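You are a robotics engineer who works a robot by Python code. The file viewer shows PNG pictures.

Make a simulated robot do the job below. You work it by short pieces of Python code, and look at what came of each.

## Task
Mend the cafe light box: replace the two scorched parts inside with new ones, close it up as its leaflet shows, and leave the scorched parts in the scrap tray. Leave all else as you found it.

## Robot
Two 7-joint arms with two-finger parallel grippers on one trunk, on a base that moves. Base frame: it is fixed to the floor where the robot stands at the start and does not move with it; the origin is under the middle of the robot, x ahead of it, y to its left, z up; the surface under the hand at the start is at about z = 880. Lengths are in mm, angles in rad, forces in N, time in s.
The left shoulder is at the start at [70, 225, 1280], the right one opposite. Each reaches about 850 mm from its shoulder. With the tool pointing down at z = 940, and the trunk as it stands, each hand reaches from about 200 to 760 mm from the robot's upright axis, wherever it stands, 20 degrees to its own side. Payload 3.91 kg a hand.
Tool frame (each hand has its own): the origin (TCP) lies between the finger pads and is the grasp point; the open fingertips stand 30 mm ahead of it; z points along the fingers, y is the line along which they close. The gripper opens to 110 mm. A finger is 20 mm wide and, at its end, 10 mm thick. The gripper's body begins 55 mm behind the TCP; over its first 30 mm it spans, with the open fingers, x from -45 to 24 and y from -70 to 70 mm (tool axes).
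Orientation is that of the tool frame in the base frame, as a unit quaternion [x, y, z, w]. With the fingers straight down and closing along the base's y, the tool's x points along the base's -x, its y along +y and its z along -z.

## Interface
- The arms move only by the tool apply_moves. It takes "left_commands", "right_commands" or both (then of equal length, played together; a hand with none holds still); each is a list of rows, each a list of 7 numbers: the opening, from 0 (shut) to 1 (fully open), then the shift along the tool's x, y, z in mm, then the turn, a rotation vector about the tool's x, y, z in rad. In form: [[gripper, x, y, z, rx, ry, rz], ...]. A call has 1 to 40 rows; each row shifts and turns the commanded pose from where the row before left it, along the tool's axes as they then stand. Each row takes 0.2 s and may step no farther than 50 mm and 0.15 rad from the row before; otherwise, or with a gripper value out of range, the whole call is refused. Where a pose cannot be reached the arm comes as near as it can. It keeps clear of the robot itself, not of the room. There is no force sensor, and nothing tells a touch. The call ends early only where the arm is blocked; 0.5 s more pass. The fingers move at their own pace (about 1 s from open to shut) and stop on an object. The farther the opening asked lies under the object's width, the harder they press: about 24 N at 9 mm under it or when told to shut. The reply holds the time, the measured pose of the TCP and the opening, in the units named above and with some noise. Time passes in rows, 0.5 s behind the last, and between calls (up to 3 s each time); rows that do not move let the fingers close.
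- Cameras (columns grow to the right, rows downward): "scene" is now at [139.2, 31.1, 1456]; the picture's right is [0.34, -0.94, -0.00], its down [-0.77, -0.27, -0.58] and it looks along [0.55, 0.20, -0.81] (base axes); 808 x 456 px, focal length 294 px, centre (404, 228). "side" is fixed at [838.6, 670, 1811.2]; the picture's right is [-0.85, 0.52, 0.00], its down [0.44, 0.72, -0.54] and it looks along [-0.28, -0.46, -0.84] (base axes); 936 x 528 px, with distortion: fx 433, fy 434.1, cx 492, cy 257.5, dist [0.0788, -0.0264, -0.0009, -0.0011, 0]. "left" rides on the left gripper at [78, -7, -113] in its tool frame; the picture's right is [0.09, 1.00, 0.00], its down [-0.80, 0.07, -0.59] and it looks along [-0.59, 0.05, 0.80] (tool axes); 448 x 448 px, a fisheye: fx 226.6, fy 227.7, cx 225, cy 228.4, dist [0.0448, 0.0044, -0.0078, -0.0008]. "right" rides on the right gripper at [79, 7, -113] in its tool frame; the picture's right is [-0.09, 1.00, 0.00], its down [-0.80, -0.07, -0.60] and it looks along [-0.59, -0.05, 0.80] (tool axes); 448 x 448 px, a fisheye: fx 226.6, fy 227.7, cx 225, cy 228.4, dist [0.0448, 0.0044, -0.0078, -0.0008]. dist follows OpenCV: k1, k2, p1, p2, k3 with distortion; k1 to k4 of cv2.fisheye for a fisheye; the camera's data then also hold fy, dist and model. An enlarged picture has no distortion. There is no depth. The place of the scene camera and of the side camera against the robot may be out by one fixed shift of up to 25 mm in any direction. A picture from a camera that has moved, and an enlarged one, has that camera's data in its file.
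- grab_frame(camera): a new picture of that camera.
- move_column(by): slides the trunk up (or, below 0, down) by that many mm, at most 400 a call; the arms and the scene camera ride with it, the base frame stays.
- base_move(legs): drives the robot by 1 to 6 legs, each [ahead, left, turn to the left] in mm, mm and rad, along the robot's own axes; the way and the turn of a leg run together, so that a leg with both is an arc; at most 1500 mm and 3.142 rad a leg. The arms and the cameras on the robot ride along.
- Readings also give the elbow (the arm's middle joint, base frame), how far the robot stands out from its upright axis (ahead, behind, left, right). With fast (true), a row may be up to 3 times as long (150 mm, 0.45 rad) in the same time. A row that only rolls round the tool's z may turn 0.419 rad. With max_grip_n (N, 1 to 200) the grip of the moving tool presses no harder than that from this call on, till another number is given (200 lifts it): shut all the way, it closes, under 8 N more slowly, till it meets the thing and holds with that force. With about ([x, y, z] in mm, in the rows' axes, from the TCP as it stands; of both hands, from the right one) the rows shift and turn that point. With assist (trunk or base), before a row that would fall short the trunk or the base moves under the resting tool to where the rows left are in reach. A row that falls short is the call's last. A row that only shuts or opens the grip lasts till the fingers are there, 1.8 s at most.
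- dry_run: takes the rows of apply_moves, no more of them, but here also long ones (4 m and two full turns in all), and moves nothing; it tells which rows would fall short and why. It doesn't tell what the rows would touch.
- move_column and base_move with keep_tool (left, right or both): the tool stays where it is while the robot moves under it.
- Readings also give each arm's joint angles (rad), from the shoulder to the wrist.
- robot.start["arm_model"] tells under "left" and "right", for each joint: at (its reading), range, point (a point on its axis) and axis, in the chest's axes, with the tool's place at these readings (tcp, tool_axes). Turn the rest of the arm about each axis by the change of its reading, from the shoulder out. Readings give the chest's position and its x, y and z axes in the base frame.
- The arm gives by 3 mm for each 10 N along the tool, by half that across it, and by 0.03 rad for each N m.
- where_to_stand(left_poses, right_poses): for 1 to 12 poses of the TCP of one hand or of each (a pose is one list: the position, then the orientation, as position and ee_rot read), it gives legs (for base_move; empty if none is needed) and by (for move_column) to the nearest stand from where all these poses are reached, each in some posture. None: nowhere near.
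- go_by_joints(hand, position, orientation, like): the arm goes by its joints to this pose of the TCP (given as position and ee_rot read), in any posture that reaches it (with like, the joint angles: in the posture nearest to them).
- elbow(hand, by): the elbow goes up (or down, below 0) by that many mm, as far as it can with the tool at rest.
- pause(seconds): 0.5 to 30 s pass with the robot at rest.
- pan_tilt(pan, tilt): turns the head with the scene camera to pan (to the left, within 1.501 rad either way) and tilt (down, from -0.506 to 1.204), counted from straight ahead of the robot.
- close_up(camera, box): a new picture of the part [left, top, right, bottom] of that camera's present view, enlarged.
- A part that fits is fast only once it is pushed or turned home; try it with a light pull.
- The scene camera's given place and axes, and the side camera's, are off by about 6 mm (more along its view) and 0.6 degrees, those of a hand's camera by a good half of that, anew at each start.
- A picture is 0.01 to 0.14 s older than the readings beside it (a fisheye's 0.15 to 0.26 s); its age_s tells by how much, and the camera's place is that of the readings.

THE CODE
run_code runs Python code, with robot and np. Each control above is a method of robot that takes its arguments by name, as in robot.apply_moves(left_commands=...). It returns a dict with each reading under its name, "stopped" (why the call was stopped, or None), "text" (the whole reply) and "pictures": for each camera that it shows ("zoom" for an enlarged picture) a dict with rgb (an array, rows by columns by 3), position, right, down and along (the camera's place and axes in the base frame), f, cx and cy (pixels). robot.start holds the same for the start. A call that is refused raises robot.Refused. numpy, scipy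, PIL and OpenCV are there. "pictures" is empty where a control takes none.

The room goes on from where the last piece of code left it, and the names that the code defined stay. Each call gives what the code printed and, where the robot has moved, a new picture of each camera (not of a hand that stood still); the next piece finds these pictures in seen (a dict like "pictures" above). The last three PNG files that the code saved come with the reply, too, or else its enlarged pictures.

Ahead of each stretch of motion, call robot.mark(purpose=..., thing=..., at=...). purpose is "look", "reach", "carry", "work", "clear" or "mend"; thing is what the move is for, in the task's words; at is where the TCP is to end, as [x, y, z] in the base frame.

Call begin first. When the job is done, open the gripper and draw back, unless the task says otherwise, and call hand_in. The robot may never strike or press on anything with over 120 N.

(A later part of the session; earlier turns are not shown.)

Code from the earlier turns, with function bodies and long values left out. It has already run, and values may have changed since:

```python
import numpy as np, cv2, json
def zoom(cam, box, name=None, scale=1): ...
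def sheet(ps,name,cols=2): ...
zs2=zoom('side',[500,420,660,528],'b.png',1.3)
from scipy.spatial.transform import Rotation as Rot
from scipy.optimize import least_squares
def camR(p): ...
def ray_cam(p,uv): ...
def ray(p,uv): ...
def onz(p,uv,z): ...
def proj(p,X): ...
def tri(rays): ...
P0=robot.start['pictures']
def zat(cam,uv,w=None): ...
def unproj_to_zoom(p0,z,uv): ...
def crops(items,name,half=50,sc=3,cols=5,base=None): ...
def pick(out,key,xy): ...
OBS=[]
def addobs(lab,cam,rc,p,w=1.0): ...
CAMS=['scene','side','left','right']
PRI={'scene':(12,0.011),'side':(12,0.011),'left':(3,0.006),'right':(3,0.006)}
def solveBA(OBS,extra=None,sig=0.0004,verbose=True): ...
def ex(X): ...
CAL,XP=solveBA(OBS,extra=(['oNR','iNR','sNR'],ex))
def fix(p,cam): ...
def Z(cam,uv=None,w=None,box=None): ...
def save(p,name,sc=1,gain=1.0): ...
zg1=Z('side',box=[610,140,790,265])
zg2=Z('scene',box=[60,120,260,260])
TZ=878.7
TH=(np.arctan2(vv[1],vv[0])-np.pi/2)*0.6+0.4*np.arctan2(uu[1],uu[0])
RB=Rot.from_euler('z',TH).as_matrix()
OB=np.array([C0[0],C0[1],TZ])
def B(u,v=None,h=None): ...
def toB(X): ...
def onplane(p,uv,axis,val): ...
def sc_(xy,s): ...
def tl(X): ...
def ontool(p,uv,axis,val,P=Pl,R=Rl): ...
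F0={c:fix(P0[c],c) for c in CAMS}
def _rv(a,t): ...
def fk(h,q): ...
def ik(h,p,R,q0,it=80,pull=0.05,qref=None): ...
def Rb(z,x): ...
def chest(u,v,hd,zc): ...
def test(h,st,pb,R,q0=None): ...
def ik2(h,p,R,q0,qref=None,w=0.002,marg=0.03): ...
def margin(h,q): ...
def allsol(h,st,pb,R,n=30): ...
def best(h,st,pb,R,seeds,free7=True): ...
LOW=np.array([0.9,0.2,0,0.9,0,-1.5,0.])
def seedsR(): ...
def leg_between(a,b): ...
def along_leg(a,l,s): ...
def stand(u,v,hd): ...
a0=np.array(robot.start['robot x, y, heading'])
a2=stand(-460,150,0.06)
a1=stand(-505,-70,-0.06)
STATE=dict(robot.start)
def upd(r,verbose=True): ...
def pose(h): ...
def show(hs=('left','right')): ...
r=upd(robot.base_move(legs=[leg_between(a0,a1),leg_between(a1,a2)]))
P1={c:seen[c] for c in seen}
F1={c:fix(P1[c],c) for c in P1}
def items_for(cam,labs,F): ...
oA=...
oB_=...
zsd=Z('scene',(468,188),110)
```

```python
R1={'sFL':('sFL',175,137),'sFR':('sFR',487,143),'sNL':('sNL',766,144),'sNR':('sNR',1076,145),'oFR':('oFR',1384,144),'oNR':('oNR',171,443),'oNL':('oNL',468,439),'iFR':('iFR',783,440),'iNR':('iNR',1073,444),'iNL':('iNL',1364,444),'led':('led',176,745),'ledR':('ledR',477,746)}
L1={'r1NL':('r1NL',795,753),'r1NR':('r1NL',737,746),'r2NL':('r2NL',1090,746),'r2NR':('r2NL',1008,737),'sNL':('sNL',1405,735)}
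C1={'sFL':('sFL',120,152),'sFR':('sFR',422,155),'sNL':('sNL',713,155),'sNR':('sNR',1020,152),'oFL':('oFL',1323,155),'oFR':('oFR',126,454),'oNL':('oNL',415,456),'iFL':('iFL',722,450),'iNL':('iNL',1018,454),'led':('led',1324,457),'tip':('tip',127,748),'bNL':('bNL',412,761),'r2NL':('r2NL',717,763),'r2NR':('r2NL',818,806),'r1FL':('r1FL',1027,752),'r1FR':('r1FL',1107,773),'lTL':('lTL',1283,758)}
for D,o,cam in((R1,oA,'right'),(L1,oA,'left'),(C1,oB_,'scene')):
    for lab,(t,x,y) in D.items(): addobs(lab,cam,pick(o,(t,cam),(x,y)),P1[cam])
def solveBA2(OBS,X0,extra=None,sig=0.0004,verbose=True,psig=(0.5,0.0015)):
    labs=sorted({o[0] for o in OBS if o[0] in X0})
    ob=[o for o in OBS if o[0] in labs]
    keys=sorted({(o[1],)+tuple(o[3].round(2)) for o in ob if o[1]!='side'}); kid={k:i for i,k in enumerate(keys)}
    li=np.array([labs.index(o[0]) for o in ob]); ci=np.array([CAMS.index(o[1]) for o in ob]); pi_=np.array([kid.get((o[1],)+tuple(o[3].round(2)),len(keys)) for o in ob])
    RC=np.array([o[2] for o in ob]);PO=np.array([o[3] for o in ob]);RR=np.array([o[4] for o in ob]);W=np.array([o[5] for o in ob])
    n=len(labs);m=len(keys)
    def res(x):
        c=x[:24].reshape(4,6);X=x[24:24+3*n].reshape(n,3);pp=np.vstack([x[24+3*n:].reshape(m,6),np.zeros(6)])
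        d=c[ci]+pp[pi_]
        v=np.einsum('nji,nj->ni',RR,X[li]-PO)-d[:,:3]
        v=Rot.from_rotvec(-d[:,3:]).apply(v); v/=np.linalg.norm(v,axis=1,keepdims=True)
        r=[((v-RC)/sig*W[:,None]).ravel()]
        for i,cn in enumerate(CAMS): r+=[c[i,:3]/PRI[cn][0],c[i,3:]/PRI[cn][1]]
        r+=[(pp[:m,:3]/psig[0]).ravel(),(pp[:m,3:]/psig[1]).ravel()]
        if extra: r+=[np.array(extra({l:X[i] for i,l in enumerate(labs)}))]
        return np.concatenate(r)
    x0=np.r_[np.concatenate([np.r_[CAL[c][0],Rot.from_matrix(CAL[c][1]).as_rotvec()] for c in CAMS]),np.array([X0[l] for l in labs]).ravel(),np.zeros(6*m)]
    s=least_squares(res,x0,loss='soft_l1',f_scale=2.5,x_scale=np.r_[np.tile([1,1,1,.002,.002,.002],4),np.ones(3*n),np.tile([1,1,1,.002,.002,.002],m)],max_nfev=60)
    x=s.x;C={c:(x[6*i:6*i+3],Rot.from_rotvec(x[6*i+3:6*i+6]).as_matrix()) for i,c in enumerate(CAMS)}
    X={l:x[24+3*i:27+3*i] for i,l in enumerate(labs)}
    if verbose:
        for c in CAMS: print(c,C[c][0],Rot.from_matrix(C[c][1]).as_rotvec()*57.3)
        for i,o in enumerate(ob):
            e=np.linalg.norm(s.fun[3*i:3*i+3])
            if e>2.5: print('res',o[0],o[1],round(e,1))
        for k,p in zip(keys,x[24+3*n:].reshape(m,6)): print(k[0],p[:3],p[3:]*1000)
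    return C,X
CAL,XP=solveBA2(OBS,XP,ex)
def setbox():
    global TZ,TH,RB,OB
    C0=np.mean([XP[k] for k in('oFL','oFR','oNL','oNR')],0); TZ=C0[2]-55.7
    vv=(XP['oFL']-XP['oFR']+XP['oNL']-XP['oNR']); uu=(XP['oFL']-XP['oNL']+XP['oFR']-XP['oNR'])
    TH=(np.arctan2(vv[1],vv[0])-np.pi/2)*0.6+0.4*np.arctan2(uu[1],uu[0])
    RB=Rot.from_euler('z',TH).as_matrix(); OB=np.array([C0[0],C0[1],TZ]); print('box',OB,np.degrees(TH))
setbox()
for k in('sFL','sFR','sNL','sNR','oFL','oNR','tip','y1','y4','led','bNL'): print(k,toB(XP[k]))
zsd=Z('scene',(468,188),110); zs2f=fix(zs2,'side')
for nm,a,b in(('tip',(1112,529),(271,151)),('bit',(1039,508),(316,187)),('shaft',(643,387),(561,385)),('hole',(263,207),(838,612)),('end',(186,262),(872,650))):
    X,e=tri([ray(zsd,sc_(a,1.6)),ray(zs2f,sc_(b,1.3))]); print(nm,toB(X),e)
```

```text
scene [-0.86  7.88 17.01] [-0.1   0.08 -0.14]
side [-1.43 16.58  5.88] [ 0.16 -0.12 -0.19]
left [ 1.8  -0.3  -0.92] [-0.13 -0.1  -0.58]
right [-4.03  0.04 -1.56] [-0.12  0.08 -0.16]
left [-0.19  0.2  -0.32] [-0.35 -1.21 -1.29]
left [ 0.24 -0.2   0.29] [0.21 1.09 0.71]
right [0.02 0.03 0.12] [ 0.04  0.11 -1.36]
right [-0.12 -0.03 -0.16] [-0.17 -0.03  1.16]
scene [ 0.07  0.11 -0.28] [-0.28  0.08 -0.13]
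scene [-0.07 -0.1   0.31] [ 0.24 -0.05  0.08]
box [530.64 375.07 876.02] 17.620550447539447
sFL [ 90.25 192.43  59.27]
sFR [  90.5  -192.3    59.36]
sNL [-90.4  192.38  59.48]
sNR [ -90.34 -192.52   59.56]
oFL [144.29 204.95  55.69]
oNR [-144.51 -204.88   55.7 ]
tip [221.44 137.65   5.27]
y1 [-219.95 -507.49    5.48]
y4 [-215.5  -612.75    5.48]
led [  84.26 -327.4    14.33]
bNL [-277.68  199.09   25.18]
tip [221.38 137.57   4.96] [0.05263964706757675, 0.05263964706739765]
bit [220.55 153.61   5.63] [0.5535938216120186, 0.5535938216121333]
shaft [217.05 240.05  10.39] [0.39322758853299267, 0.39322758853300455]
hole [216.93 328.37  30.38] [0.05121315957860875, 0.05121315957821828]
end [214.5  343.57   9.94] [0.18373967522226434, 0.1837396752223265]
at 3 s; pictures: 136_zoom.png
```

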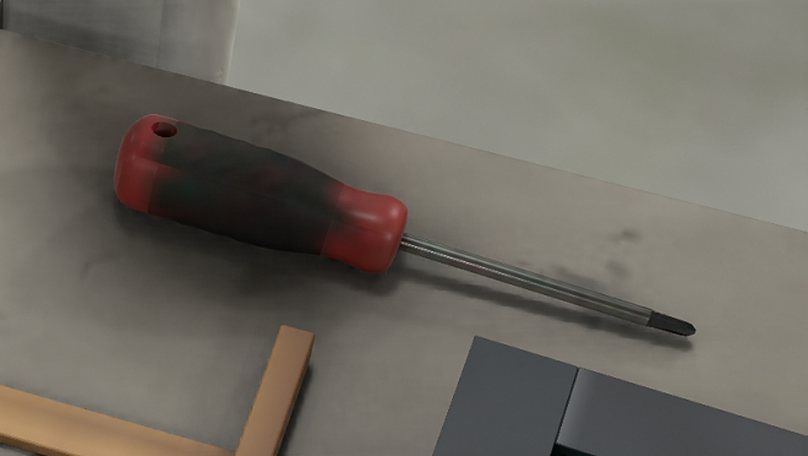

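```python
def chest_now(): return np.array(STATE['chest position'],float),np.array(STATE['chest axes'],float).T
def st_now():
    b=STATE['robot x, y, heading']; p=toB([b[0],b[1],0]); return (p[0],p[1],b[2]-TH,STATE['chest position'][2])
def qnow(h): return np.array(STATE[h+'_joint angles'],float)
def fkB(h,q,ch=None):
    c,Rc=ch or chest_now(); t,R,P,A=fk(h,q); return toB(Rc@t+c),RB.T@Rc@R,toB(P@Rc.T+c)
print(fkB('left',qnow('left'))[0],toB(pose('left')[0]))
SD_tip=np.array([221.4,137.6,5.1]); SD_sh=np.array([217.1,240.0,10.4]); SD_ax=(SD_sh-SD_tip)/np.linalg.norm(SD_sh-SD_tip)
SD_c=SD_sh+SD_ax*10.5
def Rx(x,z):
    x=np.array(x,float);x/=np.linalg.norm(x);z=np.array(z,float);z=z-x*(z@x);z/=np.linalg.norm(z)
    return RB@np.stack([x,np.cross(z,x),z],1)
Rpick=Rx(-SD_ax,(0.07,0,-1)); zb_=RB.T@Rpick[:,2]
Ppick=SD_c-zb_*23
print(Ppick, best('left',st_now(),Ppick,Rpick,[LOW+[0,0,0,0,0,0,2]],False))
for pb,tl_ in(((150,262,130),0.2),((170,255,110),0.15),((120,270,150),0.3)):
    R=Rx(-SD_ax,(tl_,0,-1))
    m,q,P=best('left',st_now(),pb,R,[LOW+[0,0,0,0,0,0,2]],False); print(pb,m,q,P[3])
    for s in np.linspace(0,1,9):
        t,Rr,P=fkB('left',qnow('left')*(1-s)+q*s); print('   ',t.round(),Rr[:,2].round(2),P[3].round())
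```

```text
[-213.16  575.67  234.08] [-211.11  576.59  233.88]
[215.1  249.23  33.86] (0.2278937936401106, array([ 1.03, -0.17, -0.24,  0.46, -0.38, -1.44,  2.21]), array([[-399.42,  309.72,  404.28],
       [-403.01,  379.63,  404.28],
       [-326.  ,  368.04,  359.12],
       [-136.95,  336.95,  270.8 ],
       [ 140.31,  280.37,  231.24],
       [ 202.28,  238.91,  223.15],
       [ 206.01,  241.9 ,  168.36]]))
(150, 262, 130) 0.1603061998231361 [ 0.67 -0.08 -0.4   1.35  0.24 -1.85  1.7 ] [-201.7   358.58  181.9 ]
    [-213.  576.  234.] [-0. -0. -1.] [-495.  614.  568.]
    [-83. 557. 230.] [ 0.38 -0.08 -0.92] [-459.  659.  503.]
    [ 31. 533. 254.] [ 0.69 -0.13 -0.71] [-414.  680.  432.]
    [120. 520. 286.] [ 0.88 -0.08 -0.47] [-365.  677.  360.]
    [180. 520. 299.] [ 0.94  0.08 -0.32] [-316.  648.  294.]
    [215. 512. 277.] [ 0.9   0.26 -0.35] [-271.  597.  239.]
    [224. 474. 224.] [ 0.76  0.34 -0.55] [-234.  528.  201.]
    [205. 389. 164.] [ 0.52  0.27 -0.81] [-210.  447.  181.]
    [152. 263. 128.] [ 0.19  0.06 -0.98] [-200.  360.  181.]
(170, 255, 110) 0.2179020568725687 [ 0.74 -0.13 -0.39  1.16  0.32 -1.79  1.63] [-186.18  345.21  198.8 ]
    [-213.  576.  234.] [-0. -0. -1.] [-495.  614.  568.]
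    [-75. 561. 237.] [ 0.4  -0.08 -0.91] [-459.  660.  501.]
    [ 45. 545. 268.] [ 0.72 -0.13 -0.68] [-412.  681.  429.]
    [137. 543. 303.] [ 0.9  -0.06 -0.42] [-361.  676.  357.]
    [199. 550. 312.] [ 0.95  0.12 -0.29] [-308.  645.  293.]
    [237. 545. 280.] [ 0.89  0.3  -0.35] [-259.  591.  241.]
    [249. 499. 215.] [ 0.74  0.37 -0.57] [-220.  519.  207.]
    [229. 399. 147.] [ 0.49  0.27 -0.83] [-194.  435.  192.]
    [171. 256. 108.] [ 0.14  0.06 -0.99] [-185.  347.  198.]
(120, 270, 150) 0.13205225735723802 [ 0.56 -0.02 -0.41  1.6   0.16 -1.88  1.79] [-227.73  375.77  159.98]
    [-213.  576.  234.] [-0. -0. -1.] [-495.  614.  568.]
    [-95. 551. 222.] [ 0.35 -0.07 -0.93] [-458.  658.  506.]
    [ 11. 516. 236.] [ 0.65 -0.14 -0.75] [-416.  680.  435.]
    [ 94. 490. 263.] [ 0.85 -0.12 -0.52] [-370.  678.  364.]
    [151. 477. 280.] [ 0.93  0.01 -0.36] [-327.  652.  296.]
    [183. 467. 270.] [ 0.92  0.18 -0.36] [-287.  604.  237.]
    [190. 438. 231.] [ 0.8   0.28 -0.52] [-256.  539.  193.]
    [170. 373. 181.] [ 0.59  0.25 -0.77] [-235.  461.  166.]
    [122. 271. 148.] [ 0.28  0.06 -0.96] [-226.  377.  159.]
at 3 s; pictures: none, as the robot has not moved
```

```python
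CMD={h:pose(h) for h in('left','right')}
GRIP={'left':1.0,'right':1.0}
def sync(h=None):
    for k in([h] if h else ['left','right']): CMD[k]=pose(k)
def dense(p0,R0,g0,wps,blend=25):
    """wps: list of (pos base, R base, grip or None). Corners are rounded. Returns fine samples."""
    P=[p0];Q=[Rot.from_matrix(R0)];G=[g0]
    for w in wps:
        P.append(np.array(w[0],float) if w[0] is not None else P[-1]);Q.append(Rot.from_matrix(w[1]) if w[1] is not None else Q[-1]);G.append(w[2] if len(w)>2 and w[2] is not None else G[-1])
    ps=[];qs=[];gs=[]
    for i in range(len(P)-1):
        rv=(Q[i].inv()*Q[i+1]).as_rotvec(); L=max(np.linalg.norm(P[i+1]-P[i]),np.linalg.norm(rv)*333,0.5); n=max(int(np.ceil(L)),2)
        s=np.arange(n)/n
        ps.append(P[i]+s[:,None]*(P[i+1]-P[i])); qs.append((Q[i]*Rot.from_rotvec(s[:,None]*rv)).as_quat()); gs.append(G[i]+s*(G[i+1]-G[i]))
    ps=np.vstack(ps+[P[-1][None]]);qs=np.vstack(qs+[Q[-1].as_quat()[None]]);gs=np.concatenate(gs+[[G[-1]]])
    for i in range(1,len(qs)):
        if qs[i]@qs[i-1]<0: qs[i]*=-1
    if blend and len(wps)>1:
        N=len(ps);p2=ps.copy();q2=qs.copy()
        for i in range(N):
            k=min(blend,i,N-1-i); p2[i]=ps[i-k:i+k+1].mean(0); q2[i]=qs[i-k:i+k+1].mean(0)
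        ps,qs=p2,q2/np.linalg.norm(q2,axis=1,keepdims=True)
    return ps,qs,gs
def sample(ps,qs,gs,vmax=45,wmax=0.14,vend=12,vstart=20,n=None):
    Rr=Rot.from_quat(qs); d=np.linalg.norm(np.diff(ps,axis=0),axis=1); a=(Rr[:-1].inv()*Rr[1:]).magnitude()
    c=np.maximum(np.maximum(d,a*vmax/wmax),1e-6); S=np.r_[0,np.cumsum(c)]; mid=(S[1:]+S[:-1])/2
    acc=14.
    v=np.minimum(vmax,np.minimum(np.sqrt(min(vstart,vmax)**2+2*acc*mid),np.sqrt(min(vend,vmax)**2+2*acc*0.6*(S[-1]-mid))))
    T=np.r_[0,np.cumsum(c/v)]
    if n is None: return int(np.ceil(T[-1]))
    t=np.linspace(0,T[-1],n+1)[1:]; f=np.interp(t,T,np.arange(len(T))); i=np.minimum(f.astype(int),len(T)-2); s=(f-i)[:,None]
    q=qs[i]*(1-s)+qs[i+1]*s
    return ps[i]*(1-s)+ps[i+1]*s,Rot.from_quat(q).as_matrix(),gs[i]*(1-s[:,0])+gs[i+1]*s[:,0]
def torows(p0,R0,ps,Rs,gs):
    rows=[]
    for p,R,g in zip(ps,Rs,gs):
        rows.append([float(np.clip(g,0,1))]+[float(x) for x in R0.T@(p-p0)]+[float(x) for x in Rot.from_matrix(R0.T@R).as_rotvec()]); p0,R0=p,R
    return rows
def plan(left=None,right=None,blend=25,**kw):
    W={h:w for h,w in(('left',left),('right',right)) if w}
    D={h:dense(*CMD[h],GRIP[h],w,blend) for h,w in W.items()}
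    n=max(max(sample(*d,**kw) for d in D.values()),1)
    out={}
    for h,d in D.items():
        ps,Rs,gs=sample(*d,n=n,**kw); out[h]=dict(rows=torows(*CMD[h],ps,Rs,gs),ps=ps,Rs=Rs,gs=gs)
    return out
def dry(pl,**kw):
    r=robot.dry_run(**{h+'_commands':p['rows'][:40] for h,p in pl.items()},**kw); print('dry',len(next(iter(pl.values()))['rows']),'rows:',r['text']); return r['text'].startswith('every')
def run(pl,quiet=False,**kw):
    n=len(next(iter(pl.values()))['rows']); k=int(np.ceil(n/40)); m=int(np.ceil(n/k))
    for a in range(0,n,m):
        r=upd(robot.apply_moves(**{h+'_commands':p['rows'][a:a+m] for h,p in pl.items()},**kw)); e=min(a+m,n)-1
        for h,p in pl.items(): CMD[h]=(p['ps'][e],p['Rs'][e]); GRIP[h]=float(p['gs'][e])
        if r.get('stopped'):
            print(r['text']); sync(); return r
    if not quiet:
        for h in pl: print(h,'err',err(h))
        show(list(pl))
    return r
def err(h):
    p,R=pose(h); return ((p-CMD[h][0])@RB).round(1),(Rot.from_matrix(R@CMD[h][1].T).as_rotvec()@RB*1000).round(1)
def go(left=None,right=None,check=True,mv={},**kw):
    pl=plan(left,right,**kw)
    if check:
        r=robot.dry_run(**{h+'_commands':p['rows'][:40] for h,p in pl.items()})
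        if not r['text'].startswith('every'): print('NOT RUN',r['text']); return None
    return run(pl,**mv)
pl=plan(left=[(B(Ppick+[-5,0,70]),Rpick,0.5),(B(Ppick),Rpick,0.4)]); dry(pl)
pl=plan(left=[(B(60,300,150),Rx(-SD_ax,(0.3,0,-1)),0.5)]); dry(pl)
```

```text
dry 16 rows: left hand would fall short: row 5, 6, 7, 8, 9, 10, 11, 12, 13, 14 (row 5: joint 5, 7 at its end (1 is at the shoulder); short by 10.0 mm and 0.035 rad; another posture of the arm reaches the last pose; with assist the robot looks for a place from which the rows are in reach)
dry 14 rows: left hand would fall short: row 5, 6, 7, 8, 9, 10, 11, 12, 13, 14 (row 5: joint 5, 7 at its end (1 is at the shoulder); short by 10.0 mm and 0.035 rad; another posture of the arm reaches the last pose; with assist the robot looks for a place from which the rows are in reach)
at 3 s; pictures: scene, side
```

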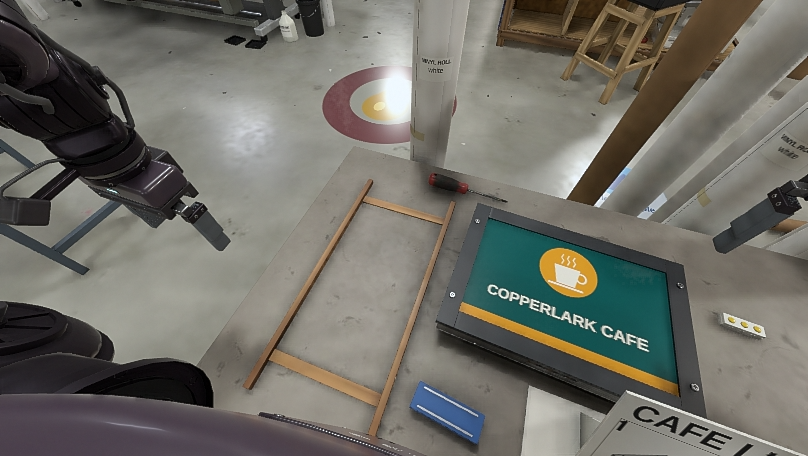

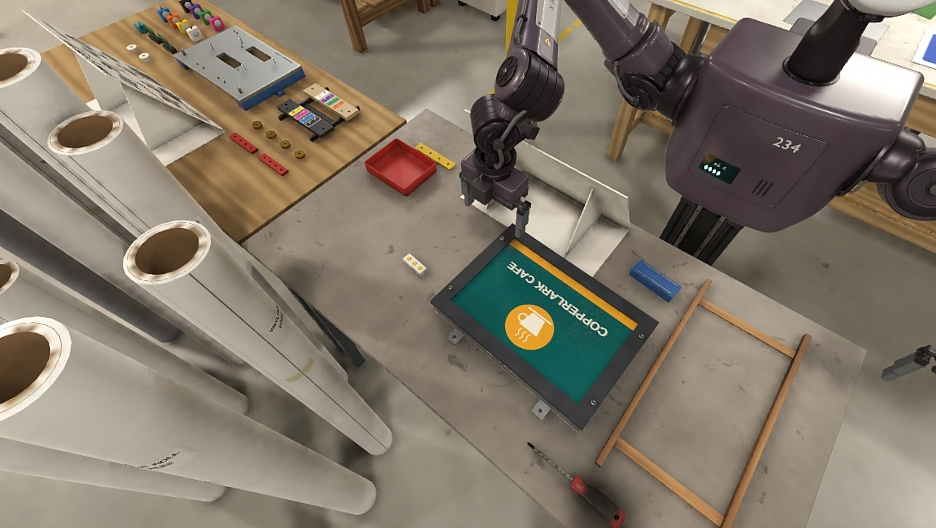

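```python
def boxpts(lo,hi,step=10):
    ax=[np.linspace(l,h,max(2,int(np.ceil((h-l)/step))+1)) for l,h in zip(lo,hi)]
    G=np.stack(np.meshgrid(*ax,indexing='ij'),-1).reshape(-1,3)
    on=np.any((np.abs(G-lo)<1e-6)|(np.abs(G-hi)<1e-6),1); return G[on]
def gcloud(gap,parts=False):
    g=gap/2; d={}
    d['fingers']=np.vstack([boxpts([-10,s*g if s>0 else -g-10,8],[10,g+10 if s>0 else -g,30],5) for s in(1,-1)]+[boxpts([-14,g if s>0 else -g-15,-55],[14,g+15 if s>0 else -g,8],7) for s in(1,-1)])
    d['body']=np.vstack([boxpts([-23,-56,-105],[24,56,-55]),boxpts([-46,-17,-100],[-22,17,-58])])
    d['cam']=np.vstack([boxpts([62,-28,-140],[102,28,-92]),boxpts([30,-10,-140],[62,10,-112])])
    a=np.linspace(0,2*np.pi,16,endpoint=False)
    d['wrist']=np.vstack([np.c_[43*np.cos(a),43*np.sin(a),np.full(16,z)] for z in(-105,-120,-135,-150)])
    return d if parts else np.vstack(list(d.values()))
def rolldist(Pb): return float((np.hypot(Pb[:,0]-365,Pb[:,1]-392)-55).min())
q0=qnow('left'); p0=fkB('left',q0)[0]
for pb,tl_ in(((120,270,150),0.3),((100,250,140),0.3),((80,260,130),0.3),((110,250,120),0.2)):
    R=Rx(-SD_ax,(tl_,0,-1))
    m,q,P=best('left',st_now(),pb,R,[LOW+[0,0,0,0,0,0,2]],False)
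    dmin=1e9;dev=0;eh=1e9;hmin=1e9
    for s in np.linspace(0,1,41):
        t,Rr,P=fkB('left',q0*(1-s)+q*s); Cc=t+gcloud(110)@Rr.T
        dmin=min(dmin,rolldist(Cc)); e=np.array(pb)-p0; k=np.clip((t-p0)@e/(e@e),0,1); dev=max(dev,np.linalg.norm(t-p0-k*e)); eh=min(eh,P[3][2]); hmin=min(hmin,Cc[:,2].min())
    print(pb,tl_,round(m,2),q,'roll',round(dmin),'dev',round(dev),'elbow h',round(eh),'low',round(hmin))
```

```text
(120, 270, 150) 0.3 0.13 [ 0.56 -0.02 -0.41  1.6   0.16 -1.88  1.79] roll 58 dev 215 elbow h 159 low 100
(100, 250, 140) 0.3 0.13 [ 0.51 -0.01 -0.47  1.65  0.15 -1.88  1.86] roll 71 dev 206 elbow h 150 low 89
(80, 260, 130) 0.3 0.12 [ 0.43  0.02 -0.46  1.74  0.13 -1.88  1.88] roll 89 dev 193 elbow h 139 low 80
(110, 250, 120) 0.2 0.12 [ 0.55 -0.05 -0.43  1.52  0.17 -1.89  1.81] roll 55 dev 235 elbow h 157 low 74
at 3 s; pictures: none, as the robot has not moved
```

```python
def gbj(h,p,R,like=None):
    kw=dict(hand=h,position=[float(x) for x in p],orientation=[float(x) for x in Rot.from_matrix(R).as_quat()])
    if like is not None: kw['like']=[float(x) for x in like]
    r=upd(robot.go_by_joints(**kw)); CMD[h]=(np.array(p,float),R)
    print(r['text'].split('clock')[0]); print('err',err(h)); show([h]); return r
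def mark(purpose,thing,pb): robot.mark(purpose=purpose,thing=thing,at=[round(float(x),1) for x in B(pb)])
pb=(82,258,138); R=Rx(-SD_ax,(0.3,0,-1))
m,q,P=best('left',st_now(),pb,R,[LOW+[0,0,0,0,0,0,2]],False); print(m,q)
mark('reach','screwdriver',Ppick)
gbj('left',B(pb),R,q)
```

```text
0.10645044665886627 [ 0.45  0.01 -0.46  1.74  0.12 -1.9   1.88]

err (array([-0.3,  0.7, -0.3]), array([-0.6, -1.3,  0. ]))
left tcp [ 81.71 258.74 137.68] z [ 0.29  0.06 -0.96] x [ 0.04 -1.   -0.05] gap 110.0 q [ 0.44  0.02 -0.45  1.77  0.12 -1.91  1.88] elbow [-257.  382.  142.]
base [-461.16  150.7 ] 0.051 chest [52.3, 380.1, 1279.4] t 9.2
at 9 s; pictures: scene, right, left, side
```

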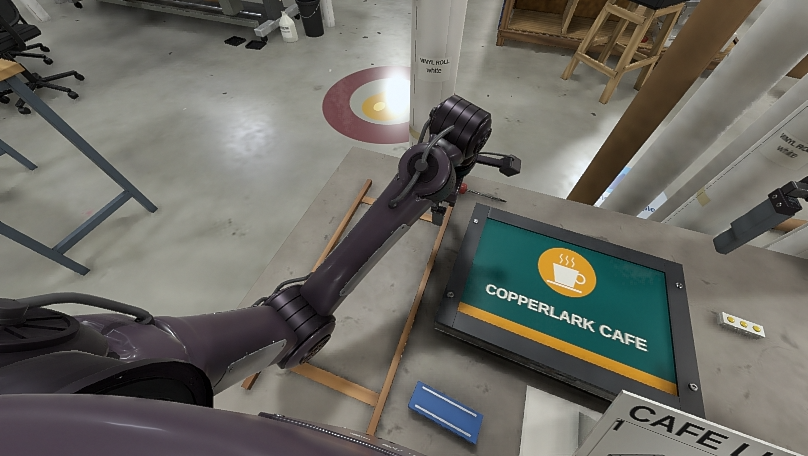

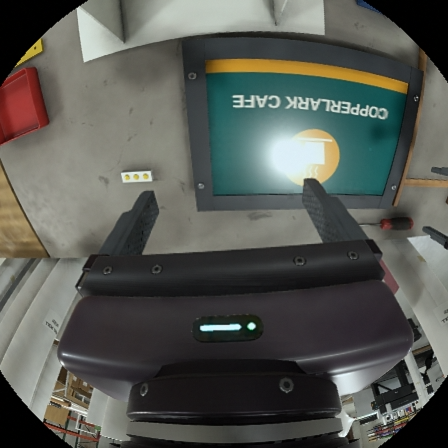

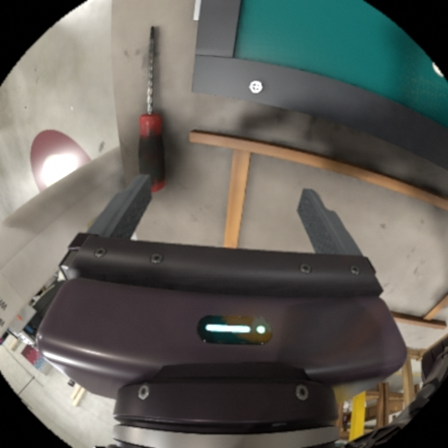

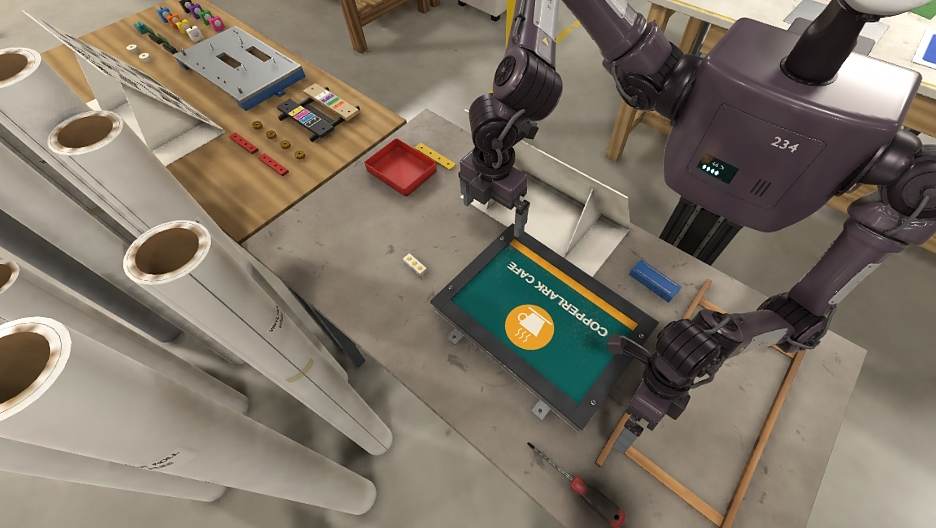

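```python
def fresh(cams):
    P={c:robot.grab_frame(camera=c)['pictures'][c] for c in cams}; return P,{c:fix(P[c],c) for c in cams}
P2,F2=fresh(['left'])
XP['sh']=B(SD_sh)
o2=crops(items_for('left',['sFL','sNL','oFL','iFL','r1FL','tip','sh'],F2),'a.png',base=P2,cols=4,half=60)
```

```text
at 9 s; pictures: a.png
```

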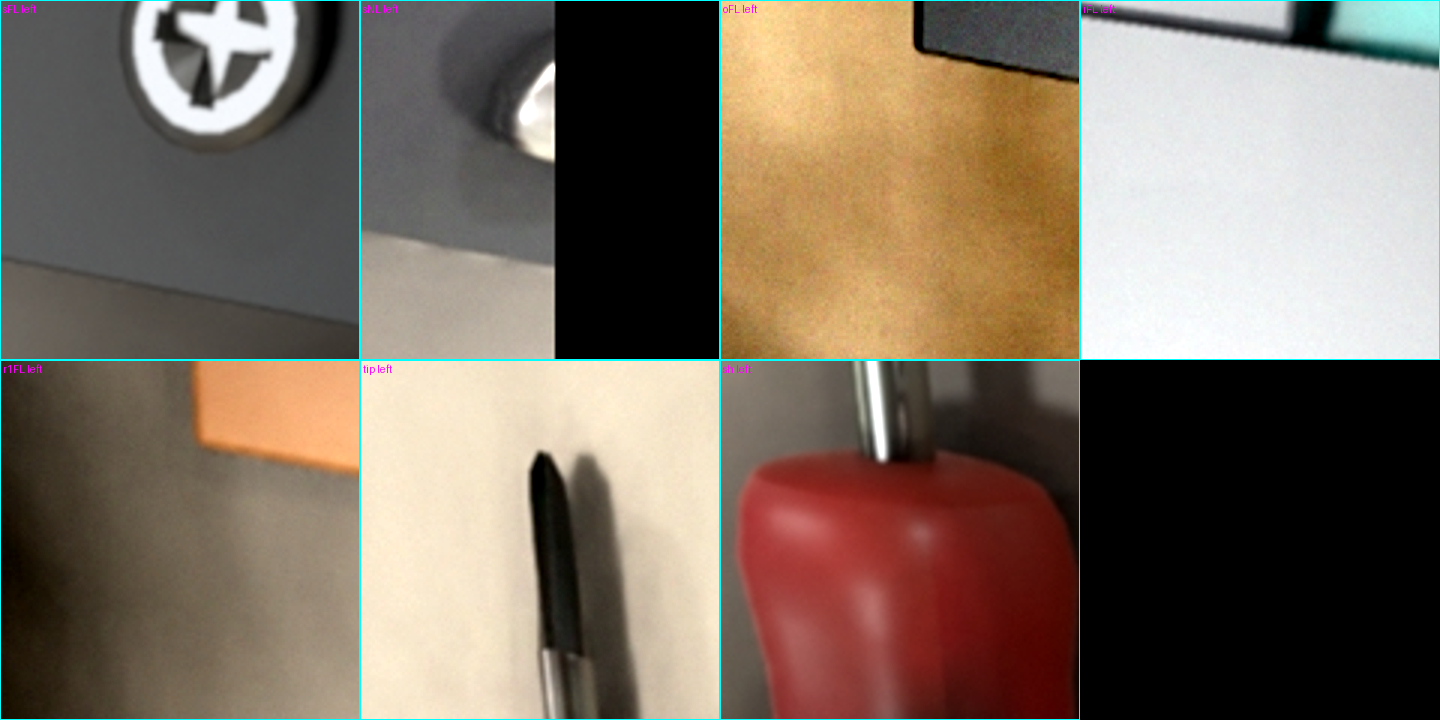

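```python
L2={'sFL':('sFL',205,42),'oFL':('oFL',916,50),'iFL':('iFL',1295,44),'r1FL':('r1FL',201,444),'tip':('tip',541,452)}
for lab,(t,x,y) in L2.items(): addobs(lab,'left',pick(o2,(t,'left'),(x,y)),P2['left'])
CAL,XP2=solveBA2(OBS,XP,ex); XP.update(XP2); setbox()
for k in('sFL','sFR','sNL','sNR','oFL','oNR','tip','y1'): print(k,toB(XP[k]))
print(P2['left']['position'],STATE['left_position'],(P2['left']['position']-pose('left')[0])@pose('left')[1], pose('left')[1].T@camR(P2['left']))
zg=Z('side',box=[575,320,725,470]); save(zg,'a.png',1.6,1.3)
print(proj(zg,pose('left')[0]+np.array([[x,y,30] for x in(-10,10) for y in(-65,-55,55,65)])@pose('left')[1].T)*1.6)
```

```text
scene [ 2.31  7.46 17.16] [-0.12  0.16 -0.05]
side [-6.38 15.51  5.87] [ 0.17 -0.06 -0.07]
left [-0.79  1.07  0.31] [-0.19 -0.19 -0.49]
right [-7.96  0.88 -0.68] [-0.13  0.01 -0.05]
left [-0.2   0.13 -0.24] [-0.02 -0.94 -1.05]
left [ 0.23 -0.27  0.34] [0.65 1.18 0.97]
left [-0.05  0.16 -0.09] [-0.85 -0.42 -0.4 ]
right [0.04 0.04 0.14] [ 0.07  0.11 -1.46]
right [-0.19 -0.02 -0.16] [-0.21 -0.1   1.39]
scene [ 0.07  0.13 -0.34] [-0.19  0.05 -0.14]
scene [-0.07 -0.12  0.37] [ 0.16 -0.    0.12]
box [533.38 371.78 875.27] 17.485536147352544
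sFL [ 90.78 192.98  59.13]
sFR [  90.68 -192.59   59.36]
sNL [-90.53 192.72  59.51]
sNR [ -90.46 -192.81   59.57]
oFL [144.45 205.19  55.68]
oNR [-144.7  -205.18   55.7 ]
tip [221.76 137.79   5.29]
y1 [-220.24 -508.32    5.5 ]
[ 535.4  559.  1118.5] [530.2, 646.4, 1013.7] [  78.44   -7.48 -111.53] [[ 0.09 -0.8  -0.59]
 [ 1.    0.07  0.05]
 [-0.   -0.59  0.8 ]]
[[606.67 743.39]
 [620.45 718.43]
 [757.59 469.98]
 [768.87 449.53]
 [546.93 699.32]
 [561.08 674.98]
 [702.08 432.61]
 [713.7  412.64]]
at 9 s; pictures: a.png
```

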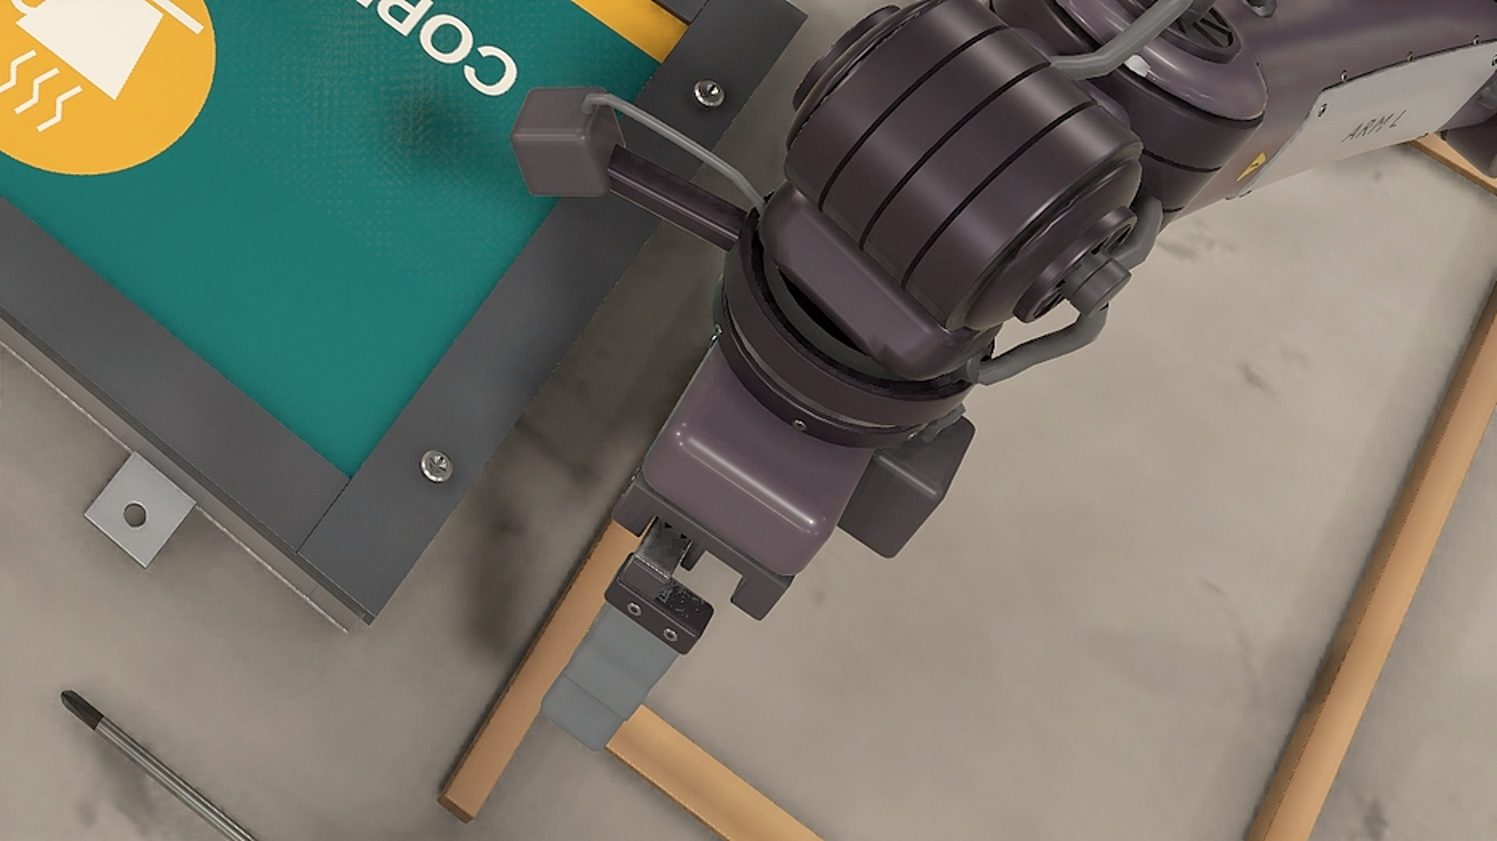

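```python
P3,F3=fresh(['left','right'])
it=[(l,'left',uv) for l,uv in(('a',(100,252)),('b',(156,258)),('c',(305,268)),('d',(355,269)),('tipA',(146,178)),('tipB',(307,192)))]+[(l,'right',uv) for l,uv in(('a',(108,271)),('b',(157,269)),('c',(301,261)),('d',(353,255)),('tipA',(149,194)),('tipB',(310,181)))]
oG=crops(it,'a.png',base=P3,cols=6,half=45)
zg=Z('side',box=[590,390,680,460]); save(zg,'b.png',1.5,1.4)
zgr=Z('side',box=[450,150,545,245]); save(zgr,'c.png',1.5,1.6)
```

```text
at 9 s; pictures: a.png, b.png, c.png
```

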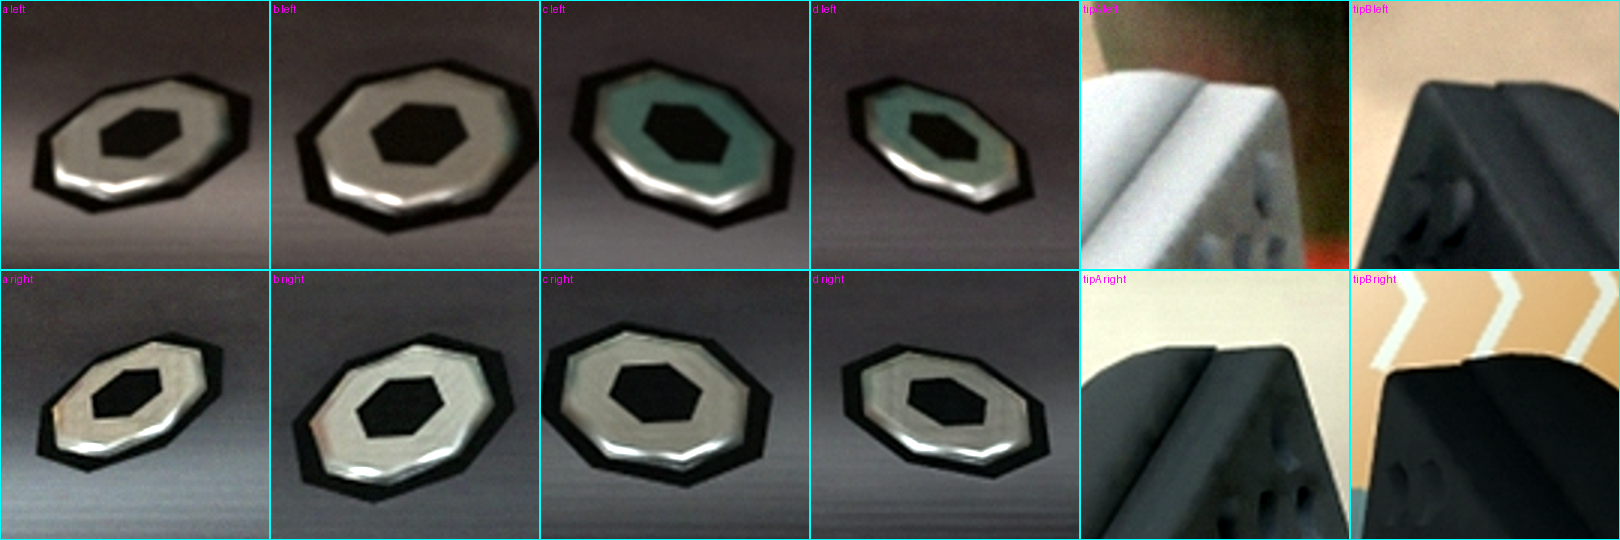

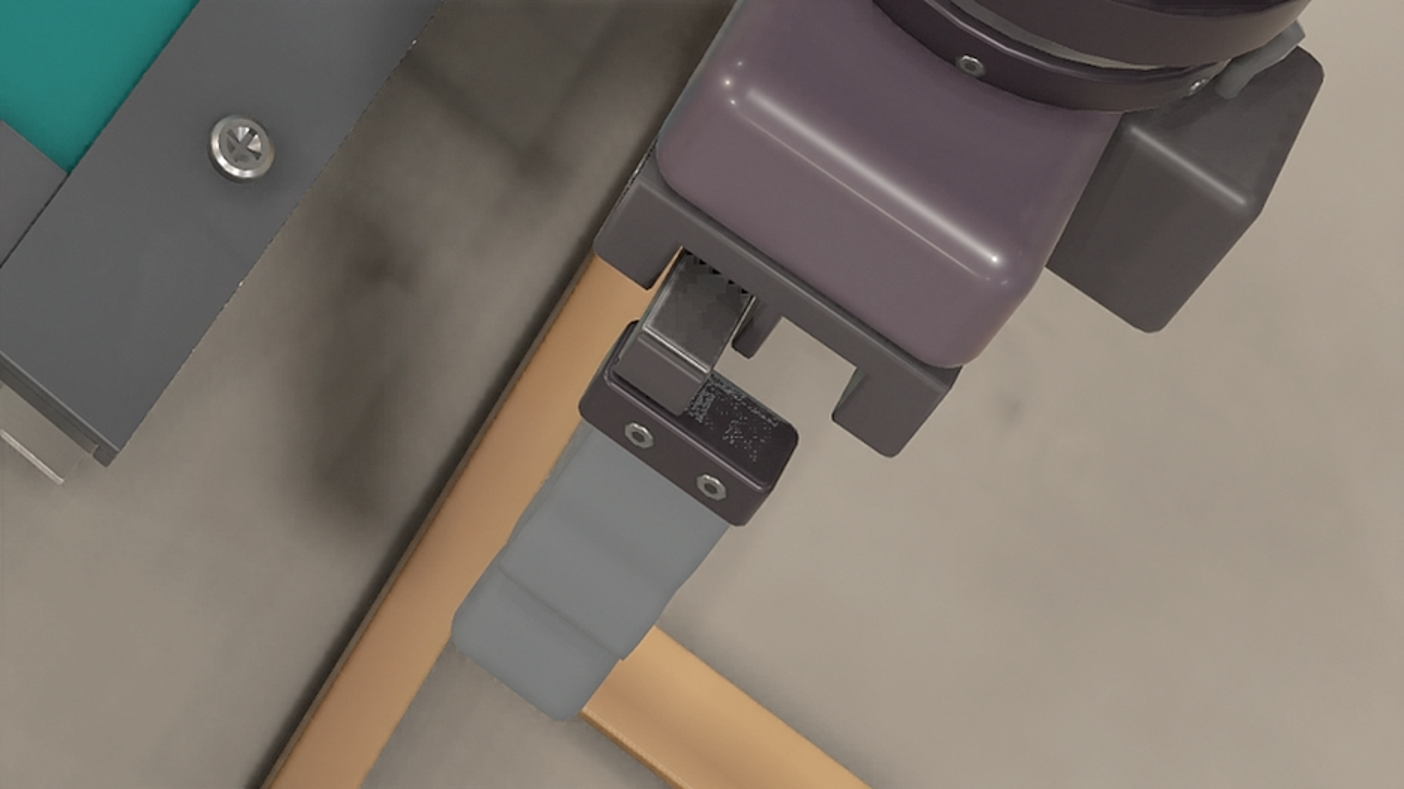

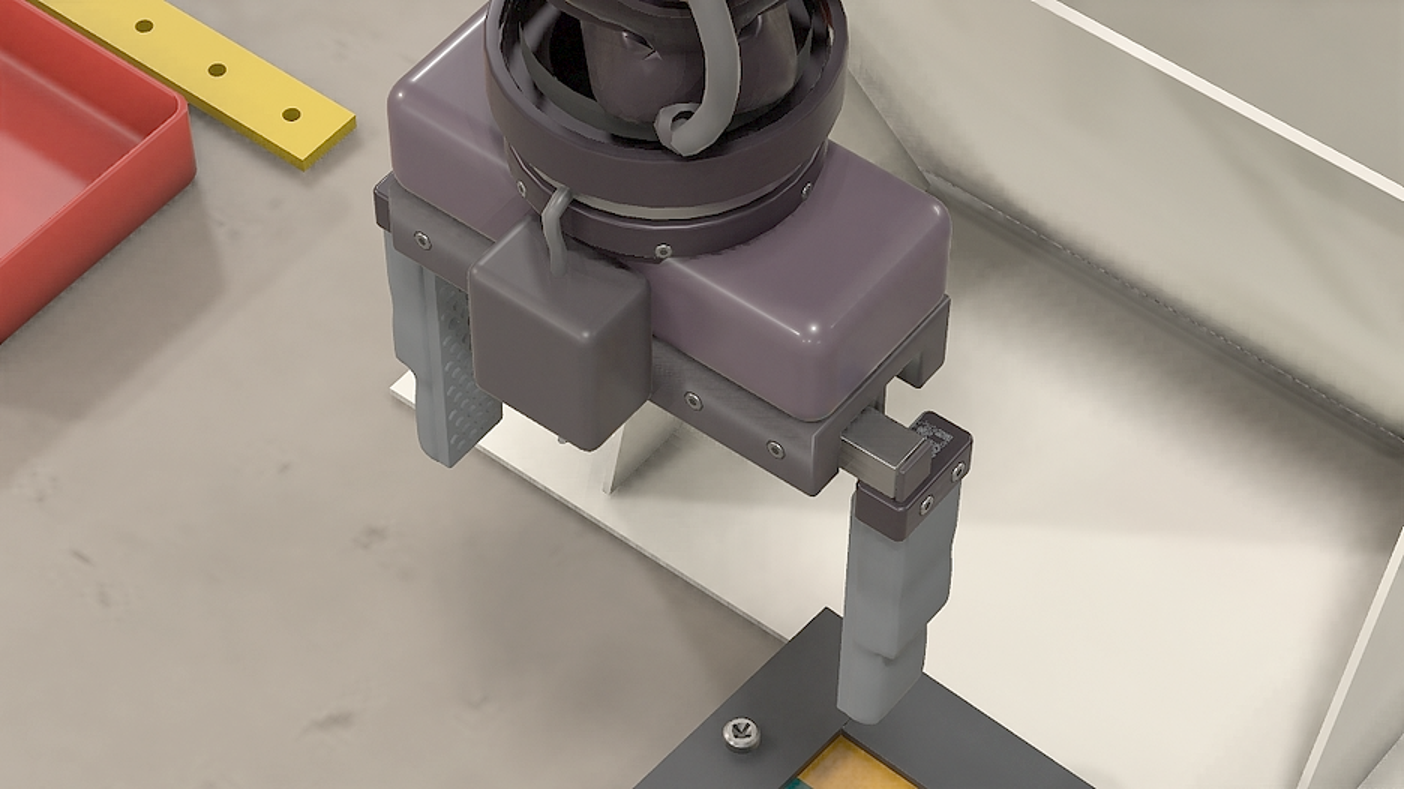

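```python
for i in range(4):
    r=robot.grab_frame(camera='left'); print(r['text'][:300].replace('\n',' | '), r['pictures']['left']['position'], r['pictures']['left']['along']*1000)
print(r.keys())
for P,S in((P0,robot.start),):
    for h in('left','right'):
        R=Rot.from_quat(S[h+'_ee_rot']).as_matrix(); print(h,(P[h]['position']-np.array(S[h+'_position']))@R, Rot.from_matrix(R.T@camR(P[h])).as_rotvec()*1000)
for h in('left','right'):
    p,R=pose(h); print(h,(P3[h]['position']-p)@R, Rot.from_matrix(R.T@camR(P3[h])).as_rotvec()*1000)
    print(h,(seen[h]['position']-p)@R, Rot.from_matrix(R.T@camR(seen[h])).as_rotvec()*1000)
```

```text
taken [ 535.4  559.  1118.5] [ -45.   654.7 -754.6]
taken [ 535.4  559.  1118.5] [ -45.   654.7 -754.6]
taken [ 535.4  559.  1118.5] [ -45.   654.7 -754.6]
taken [ 535.4  559.  1118.5] [ -45.   654.7 -754.6]
dict_keys(['stopped', 'text', 'taken', 'pictures'])
left [  76.83   -6.   -114.25] [-514.17 -473.49 1428.81]
right [  78.23    7.2  -112.84] [-483.25 -527.13 1596.65]
left [  78.44   -7.48 -111.53] [-514.08 -469.04 1430.24]
left [  78.44   -7.48 -111.53] [-514.08 -469.04 1430.24]
right [  79.21    8.24 -112.28] [-484.63 -527.02 1596.7 ]
right [  79.21    8.24 -112.28] [-484.63 -527.02 1596.7 ]
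at 9 s; pictures: none, as the robot has not moved
```

```python
MOUNT={'left':(np.array([77.8,-6.9,-112.9]),Rot.from_rotvec(np.array([-514.1,-471.3,1429.5])/1000).as_matrix()),'right':(np.array([78.8,7.3,-112.8]),Rot.from_rotvec(np.array([-483.9,-527.1,1596.7])/1000).as_matrix())}
def toolpose(p,h):
    R=camR(p)@MOUNT[h][1].T; return np.array(p['position'],float)-R@MOUNT[h][0],R
t,R=toolpose(P3['left'],'left'); print('cam-based vs cmd',(t-CMD['left'][0])@R, Rot.from_matrix(R@CMD['left'][1].T).as_rotvec()*1000)
# tool-feature observations: (feature, sx, sy, cam, ray, campos, camR, hand pic)
TOBS=[]
def addt(f,sx,sy,cam,rc,p,hp,h): TOBS.append((f,sx,sy,cam,rc,np.array(p['position'],float),camR(p),h,np.array(hp['position'],float),camR(hp)))
for h,D in(('left',dict(a=(140,133),b=(419,134),c=(686,133),d=(944,138),tipA=(1277,88),tipB=(1428,83))),('right',dict(a=(126,394),b=(400,407),c=(655,393),d=(947,402),tipA=(1287,347),tipB=(1390,372)))):
    for k,(f,sy) in dict(a=('ro',-1),b=('ri',-1),c=('ri',1),d=('ro',1),tipA=('tip',-1),tipB=('tip',1)).items():
        addt(f,1,sy,h,pick(oG,(k,h),D[k]),P3[h],P3[h],h)
def rz(z,xy,s): return ray_cam(z,sc_(xy,s))[0]
for f,sx,sy,xy in(('ro',-1,-1,(497,372)),('ri',-1,1,(693,554)),('ro',-1,1,(754,611)),('fs',-1,1,(856,688)),('fs',1,1,(888,670))): addt(f,sx,sy,'side',rz(zg1,xy,1.7),P0['side'],P0['left'],'left')
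for f,sx,sy,xy in(('ro',1,1,(405,457)),('ri',1,1,(488,483)),('ri',1,-1,(690,552)),('ro',1,-1,(778,582)),('fs',1,-1,(1005,597)),('fs',-1,-1,(1045,553))): addt(f,sx,sy,'scene',rz(zg2,xy,1.9),P0['scene'],P0['left'],'left')
for f,sx,sy,xy in(('fs',1,-1,(639,435)),('fs',-1,-1,(711,487))): addt(f,sx,sy,'side',rz(zg,xy,1.5),P0['side'],P3['left'],'left')
for f,sx,sy,xy in(('ro',-1,-1,(422,240)),('ri',-1,1,(693,400)),('ro',-1,1,(775,449)),('fs',-1,1,(927,505)),('fs',1,1,(959,470))): addt(f,sx,sy,'side',rz(zgr,xy,1.5),P0['side'],P3['right'],'right')
TF={'ro':np.array([23,44,-66.]),'ri':np.array([23,22,-66.]),'fs':np.array([6,69,-50.]),'tip':np.array([9,55,27.])}
def solveBA3(verbose=True,sig=0.0004,psig=(0.7,0.0015),extra=ex):
    global CAL,TF
    labs=sorted({o[0] for o in OBS if o[0] in XP}); ob=[o for o in OBS if o[0] in labs]
    keys=sorted({(o[1],)+tuple(o[3].round(2)) for o in ob if o[1]!='side'}|{(o[7],)+tuple(o[8].round(2)) for o in TOBS}|{(o[3],)+tuple(o[5].round(2)) for o in TOBS if o[3]!='side'}); kid={k:i for i,k in enumerate(keys)}
    n=len(labs);m=len(keys);fl=list(TF)
    K=lambda c,p: kid.get((c,)+tuple(p.round(2)),m)
    li=np.array([labs.index(o[0]) for o in ob]); ci=np.array([CAMS.index(o[1]) for o in ob]+[CAMS.index(o[3]) for o in TOBS]); pi_=np.array([K(o[1],o[3]) for o in ob]+[K(o[3],o[5]) for o in TOBS])
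    RC=np.array([o[2] for o in ob]+[o[4] for o in TOBS]);PO=np.array([o[3] for o in ob]+[o[5] for o in TOBS]);RR=np.array([o[4] for o in ob]+[o[6] for o in TOBS]);W=np.array([o[5] for o in ob]+[(0.15 if o[0]=='tip' else 0.5) if o[3]==o[7] else 0.8 for o in TOBS])
    fi=np.array([fl.index(o[0]) for o in TOBS]);SG=np.array([[o[1],o[2],1] for o in TOBS]);hi=np.array([K(o[7],o[8]) for o in TOBS]);HP=np.array([o[8] for o in TOBS]);HR=np.array([o[9] for o in TOBS]);MP=np.array([MOUNT[o[7]][0] for o in TOBS]);MR=np.array([MOUNT[o[7]][1] for o in TOBS])
    def res(x):
        c=x[:24].reshape(4,6);X=x[24:24+3*n].reshape(n,3);pp=np.vstack([x[24+3*n:24+3*n+6*m].reshape(m,6),np.zeros(6)]);T=x[24+3*n+6*m:].reshape(-1,3)
        a=np.einsum('nji,nj->ni',MR,T[fi]*SG-MP); a=Rot.from_rotvec(pp[hi,3:]).apply(a)+pp[hi,:3]; Xt=HP+np.einsum('nij,nj->ni',HR,a)
        v=np.einsum('nji,nj->ni',RR,np.vstack([X[li],Xt])-PO)-pp[pi_,:3]
        v=Rot.from_rotvec(-pp[pi_,3:]).apply(v)-c[ci,:3]
        v=Rot.from_rotvec(-c[ci,3:]).apply(v); v/=np.linalg.norm(v,axis=1,keepdims=True)
        r=[((v-RC)/sig*W[:,None]).ravel()]
        for i,cn in enumerate(CAMS): r+=[c[i,:3]/PRI[cn][0],c[i,3:]/PRI[cn][1]]
        r+=[(pp[:m,:3]/psig[0]).ravel(),(pp[:m,3:]/psig[1]).ravel(),[(T[3,1]-55.2)/0.4,(T[3,2]-27.5)/1.5,(T[3,0]-9)/1,(T[0,0]-T[1,0])/.1,(T[0,2]-T[1,2])/.1]]
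        if extra: r+=[np.array(extra({l:X[i] for i,l in enumerate(labs)}))]
        return np.concatenate(r)
    x0=np.r_[np.concatenate([np.r_[CAL[c][0],Rot.from_matrix(CAL[c][1]).as_rotvec()] for c in CAMS]),np.array([XP[l] for l in labs]).ravel(),np.zeros(6*m),np.concatenate([TF[f] for f in fl])]
    xs=np.r_[np.tile([1,1,1,.002,.002,.002],4),np.ones(3*n),np.tile([1,1,1,.002,.002,.002],m),np.ones(12)]
    s=least_squares(res,x0,x_scale=xs,max_nfev=15)
    s=least_squares(res,s.x,loss='soft_l1',f_scale=2.5,x_scale=xs,max_nfev=30)
    x=s.x;CAL={c:(x[6*i:6*i+3],Rot.from_rotvec(x[6*i+3:6*i+6]).as_matrix()) for i,c in enumerate(CAMS)}
    XP.update({l:x[24+3*i:27+3*i] for i,l in enumerate(labs)}); TF={f:x[24+3*n+6*m+3*i:][:3] for i,f in enumerate(fl)}
    if verbose:
        for c in CAMS: print(c,CAL[c][0],Rot.from_matrix(CAL[c][1]).as_rotvec()*57.3)
        for i,o in enumerate(ob+TOBS):
            e=np.linalg.norm(s.fun[3*i:3*i+3])
            if e>2.5: print('res',o[:4] if i>=len(ob) else o[:2],round(e,1))
        for k,p in zip(keys,x[24+3*n:24+3*n+6*m].reshape(m,6)): print(k[0],np.round(k[1:]),p[:3],p[3:]*1000)
        print(TF,'cost',s.cost)
solveBA3(); setbox()
for k in('sFL','sFR','sNL','sNR','oFL','oNR','tip','y1'): print(k,toB(XP[k]))
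```

```text
cam-based vs cmd [ 0.09 -0.08  1.75] [-2.14 -0.56 -0.37]
scene [ 0.53  6.27 16.7 ] [-0.11  0.17 -0.05]
side [-3.94 15.09  6.72] [ 0.19 -0.06 -0.07]
left [-0.39  2.31 -0.81] [-0.16 -0.18 -0.46]
right [-3.1   2.03 -3.6 ] [-0.09 -0.08 -0.1 ]
res ('sFL', 'right') 2.7
left [  85.  828. 1221.] [-0.77  0.27 -0.61] [-0.17 -1.24 -1.59]
left [ 194.  403. 1223.] [ 1.01 -0.35 -0.21] [0.18 1.23 0.24]
left [ 535.  559. 1118.] [-0.29  1.38  0.14] [-0.79 -0.19 -0.62]
right [ 365. -313. 1289.] [-0.19 -0.19  0.13] [ 0.38 -0.2  -1.19]
right [ 498.  217. 1290.] [-1.96 -0.38  0.73] [-0.27 -0.29  1.42]
right [ 498.  214. 1288.] [ 0.14 -0.    0.18] [-0.09 -0.25  0.1 ]
scene [ 139.   31. 1456.] [-0.56  0.16 -0.27] [ 0.04 -0.15 -0.16]
scene [ 166.  460. 1456.] [ 0.57 -0.14  0.32] [-0.08  0.21  0.14]
{'ro': array([ 23.56,  46.12, -62.8 ]), 'ri': array([ 23.57,  25.29, -62.8 ]), 'fs': array([  5.66,  71.76, -47.46]), 'tip': array([10.78, 55.26, 29.02])} cost 50.27415539174961
box [531.9  373.19 878.28] 17.474340680864145
sFL [ 90.53 192.31  59.  ]
sFR [  90.44 -191.85   59.37]
sNL [-90.16 191.97  59.48]
sNR [ -90.16 -192.05   59.61]
oFL [143.91 204.44  55.67]
oNR [-144.31 -204.39   55.7 ]
tip [220.88 137.32   5.44]
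y1 [-219.31 -506.35    5.96]
at 9 s; pictures: none, as the robot has not moved
```

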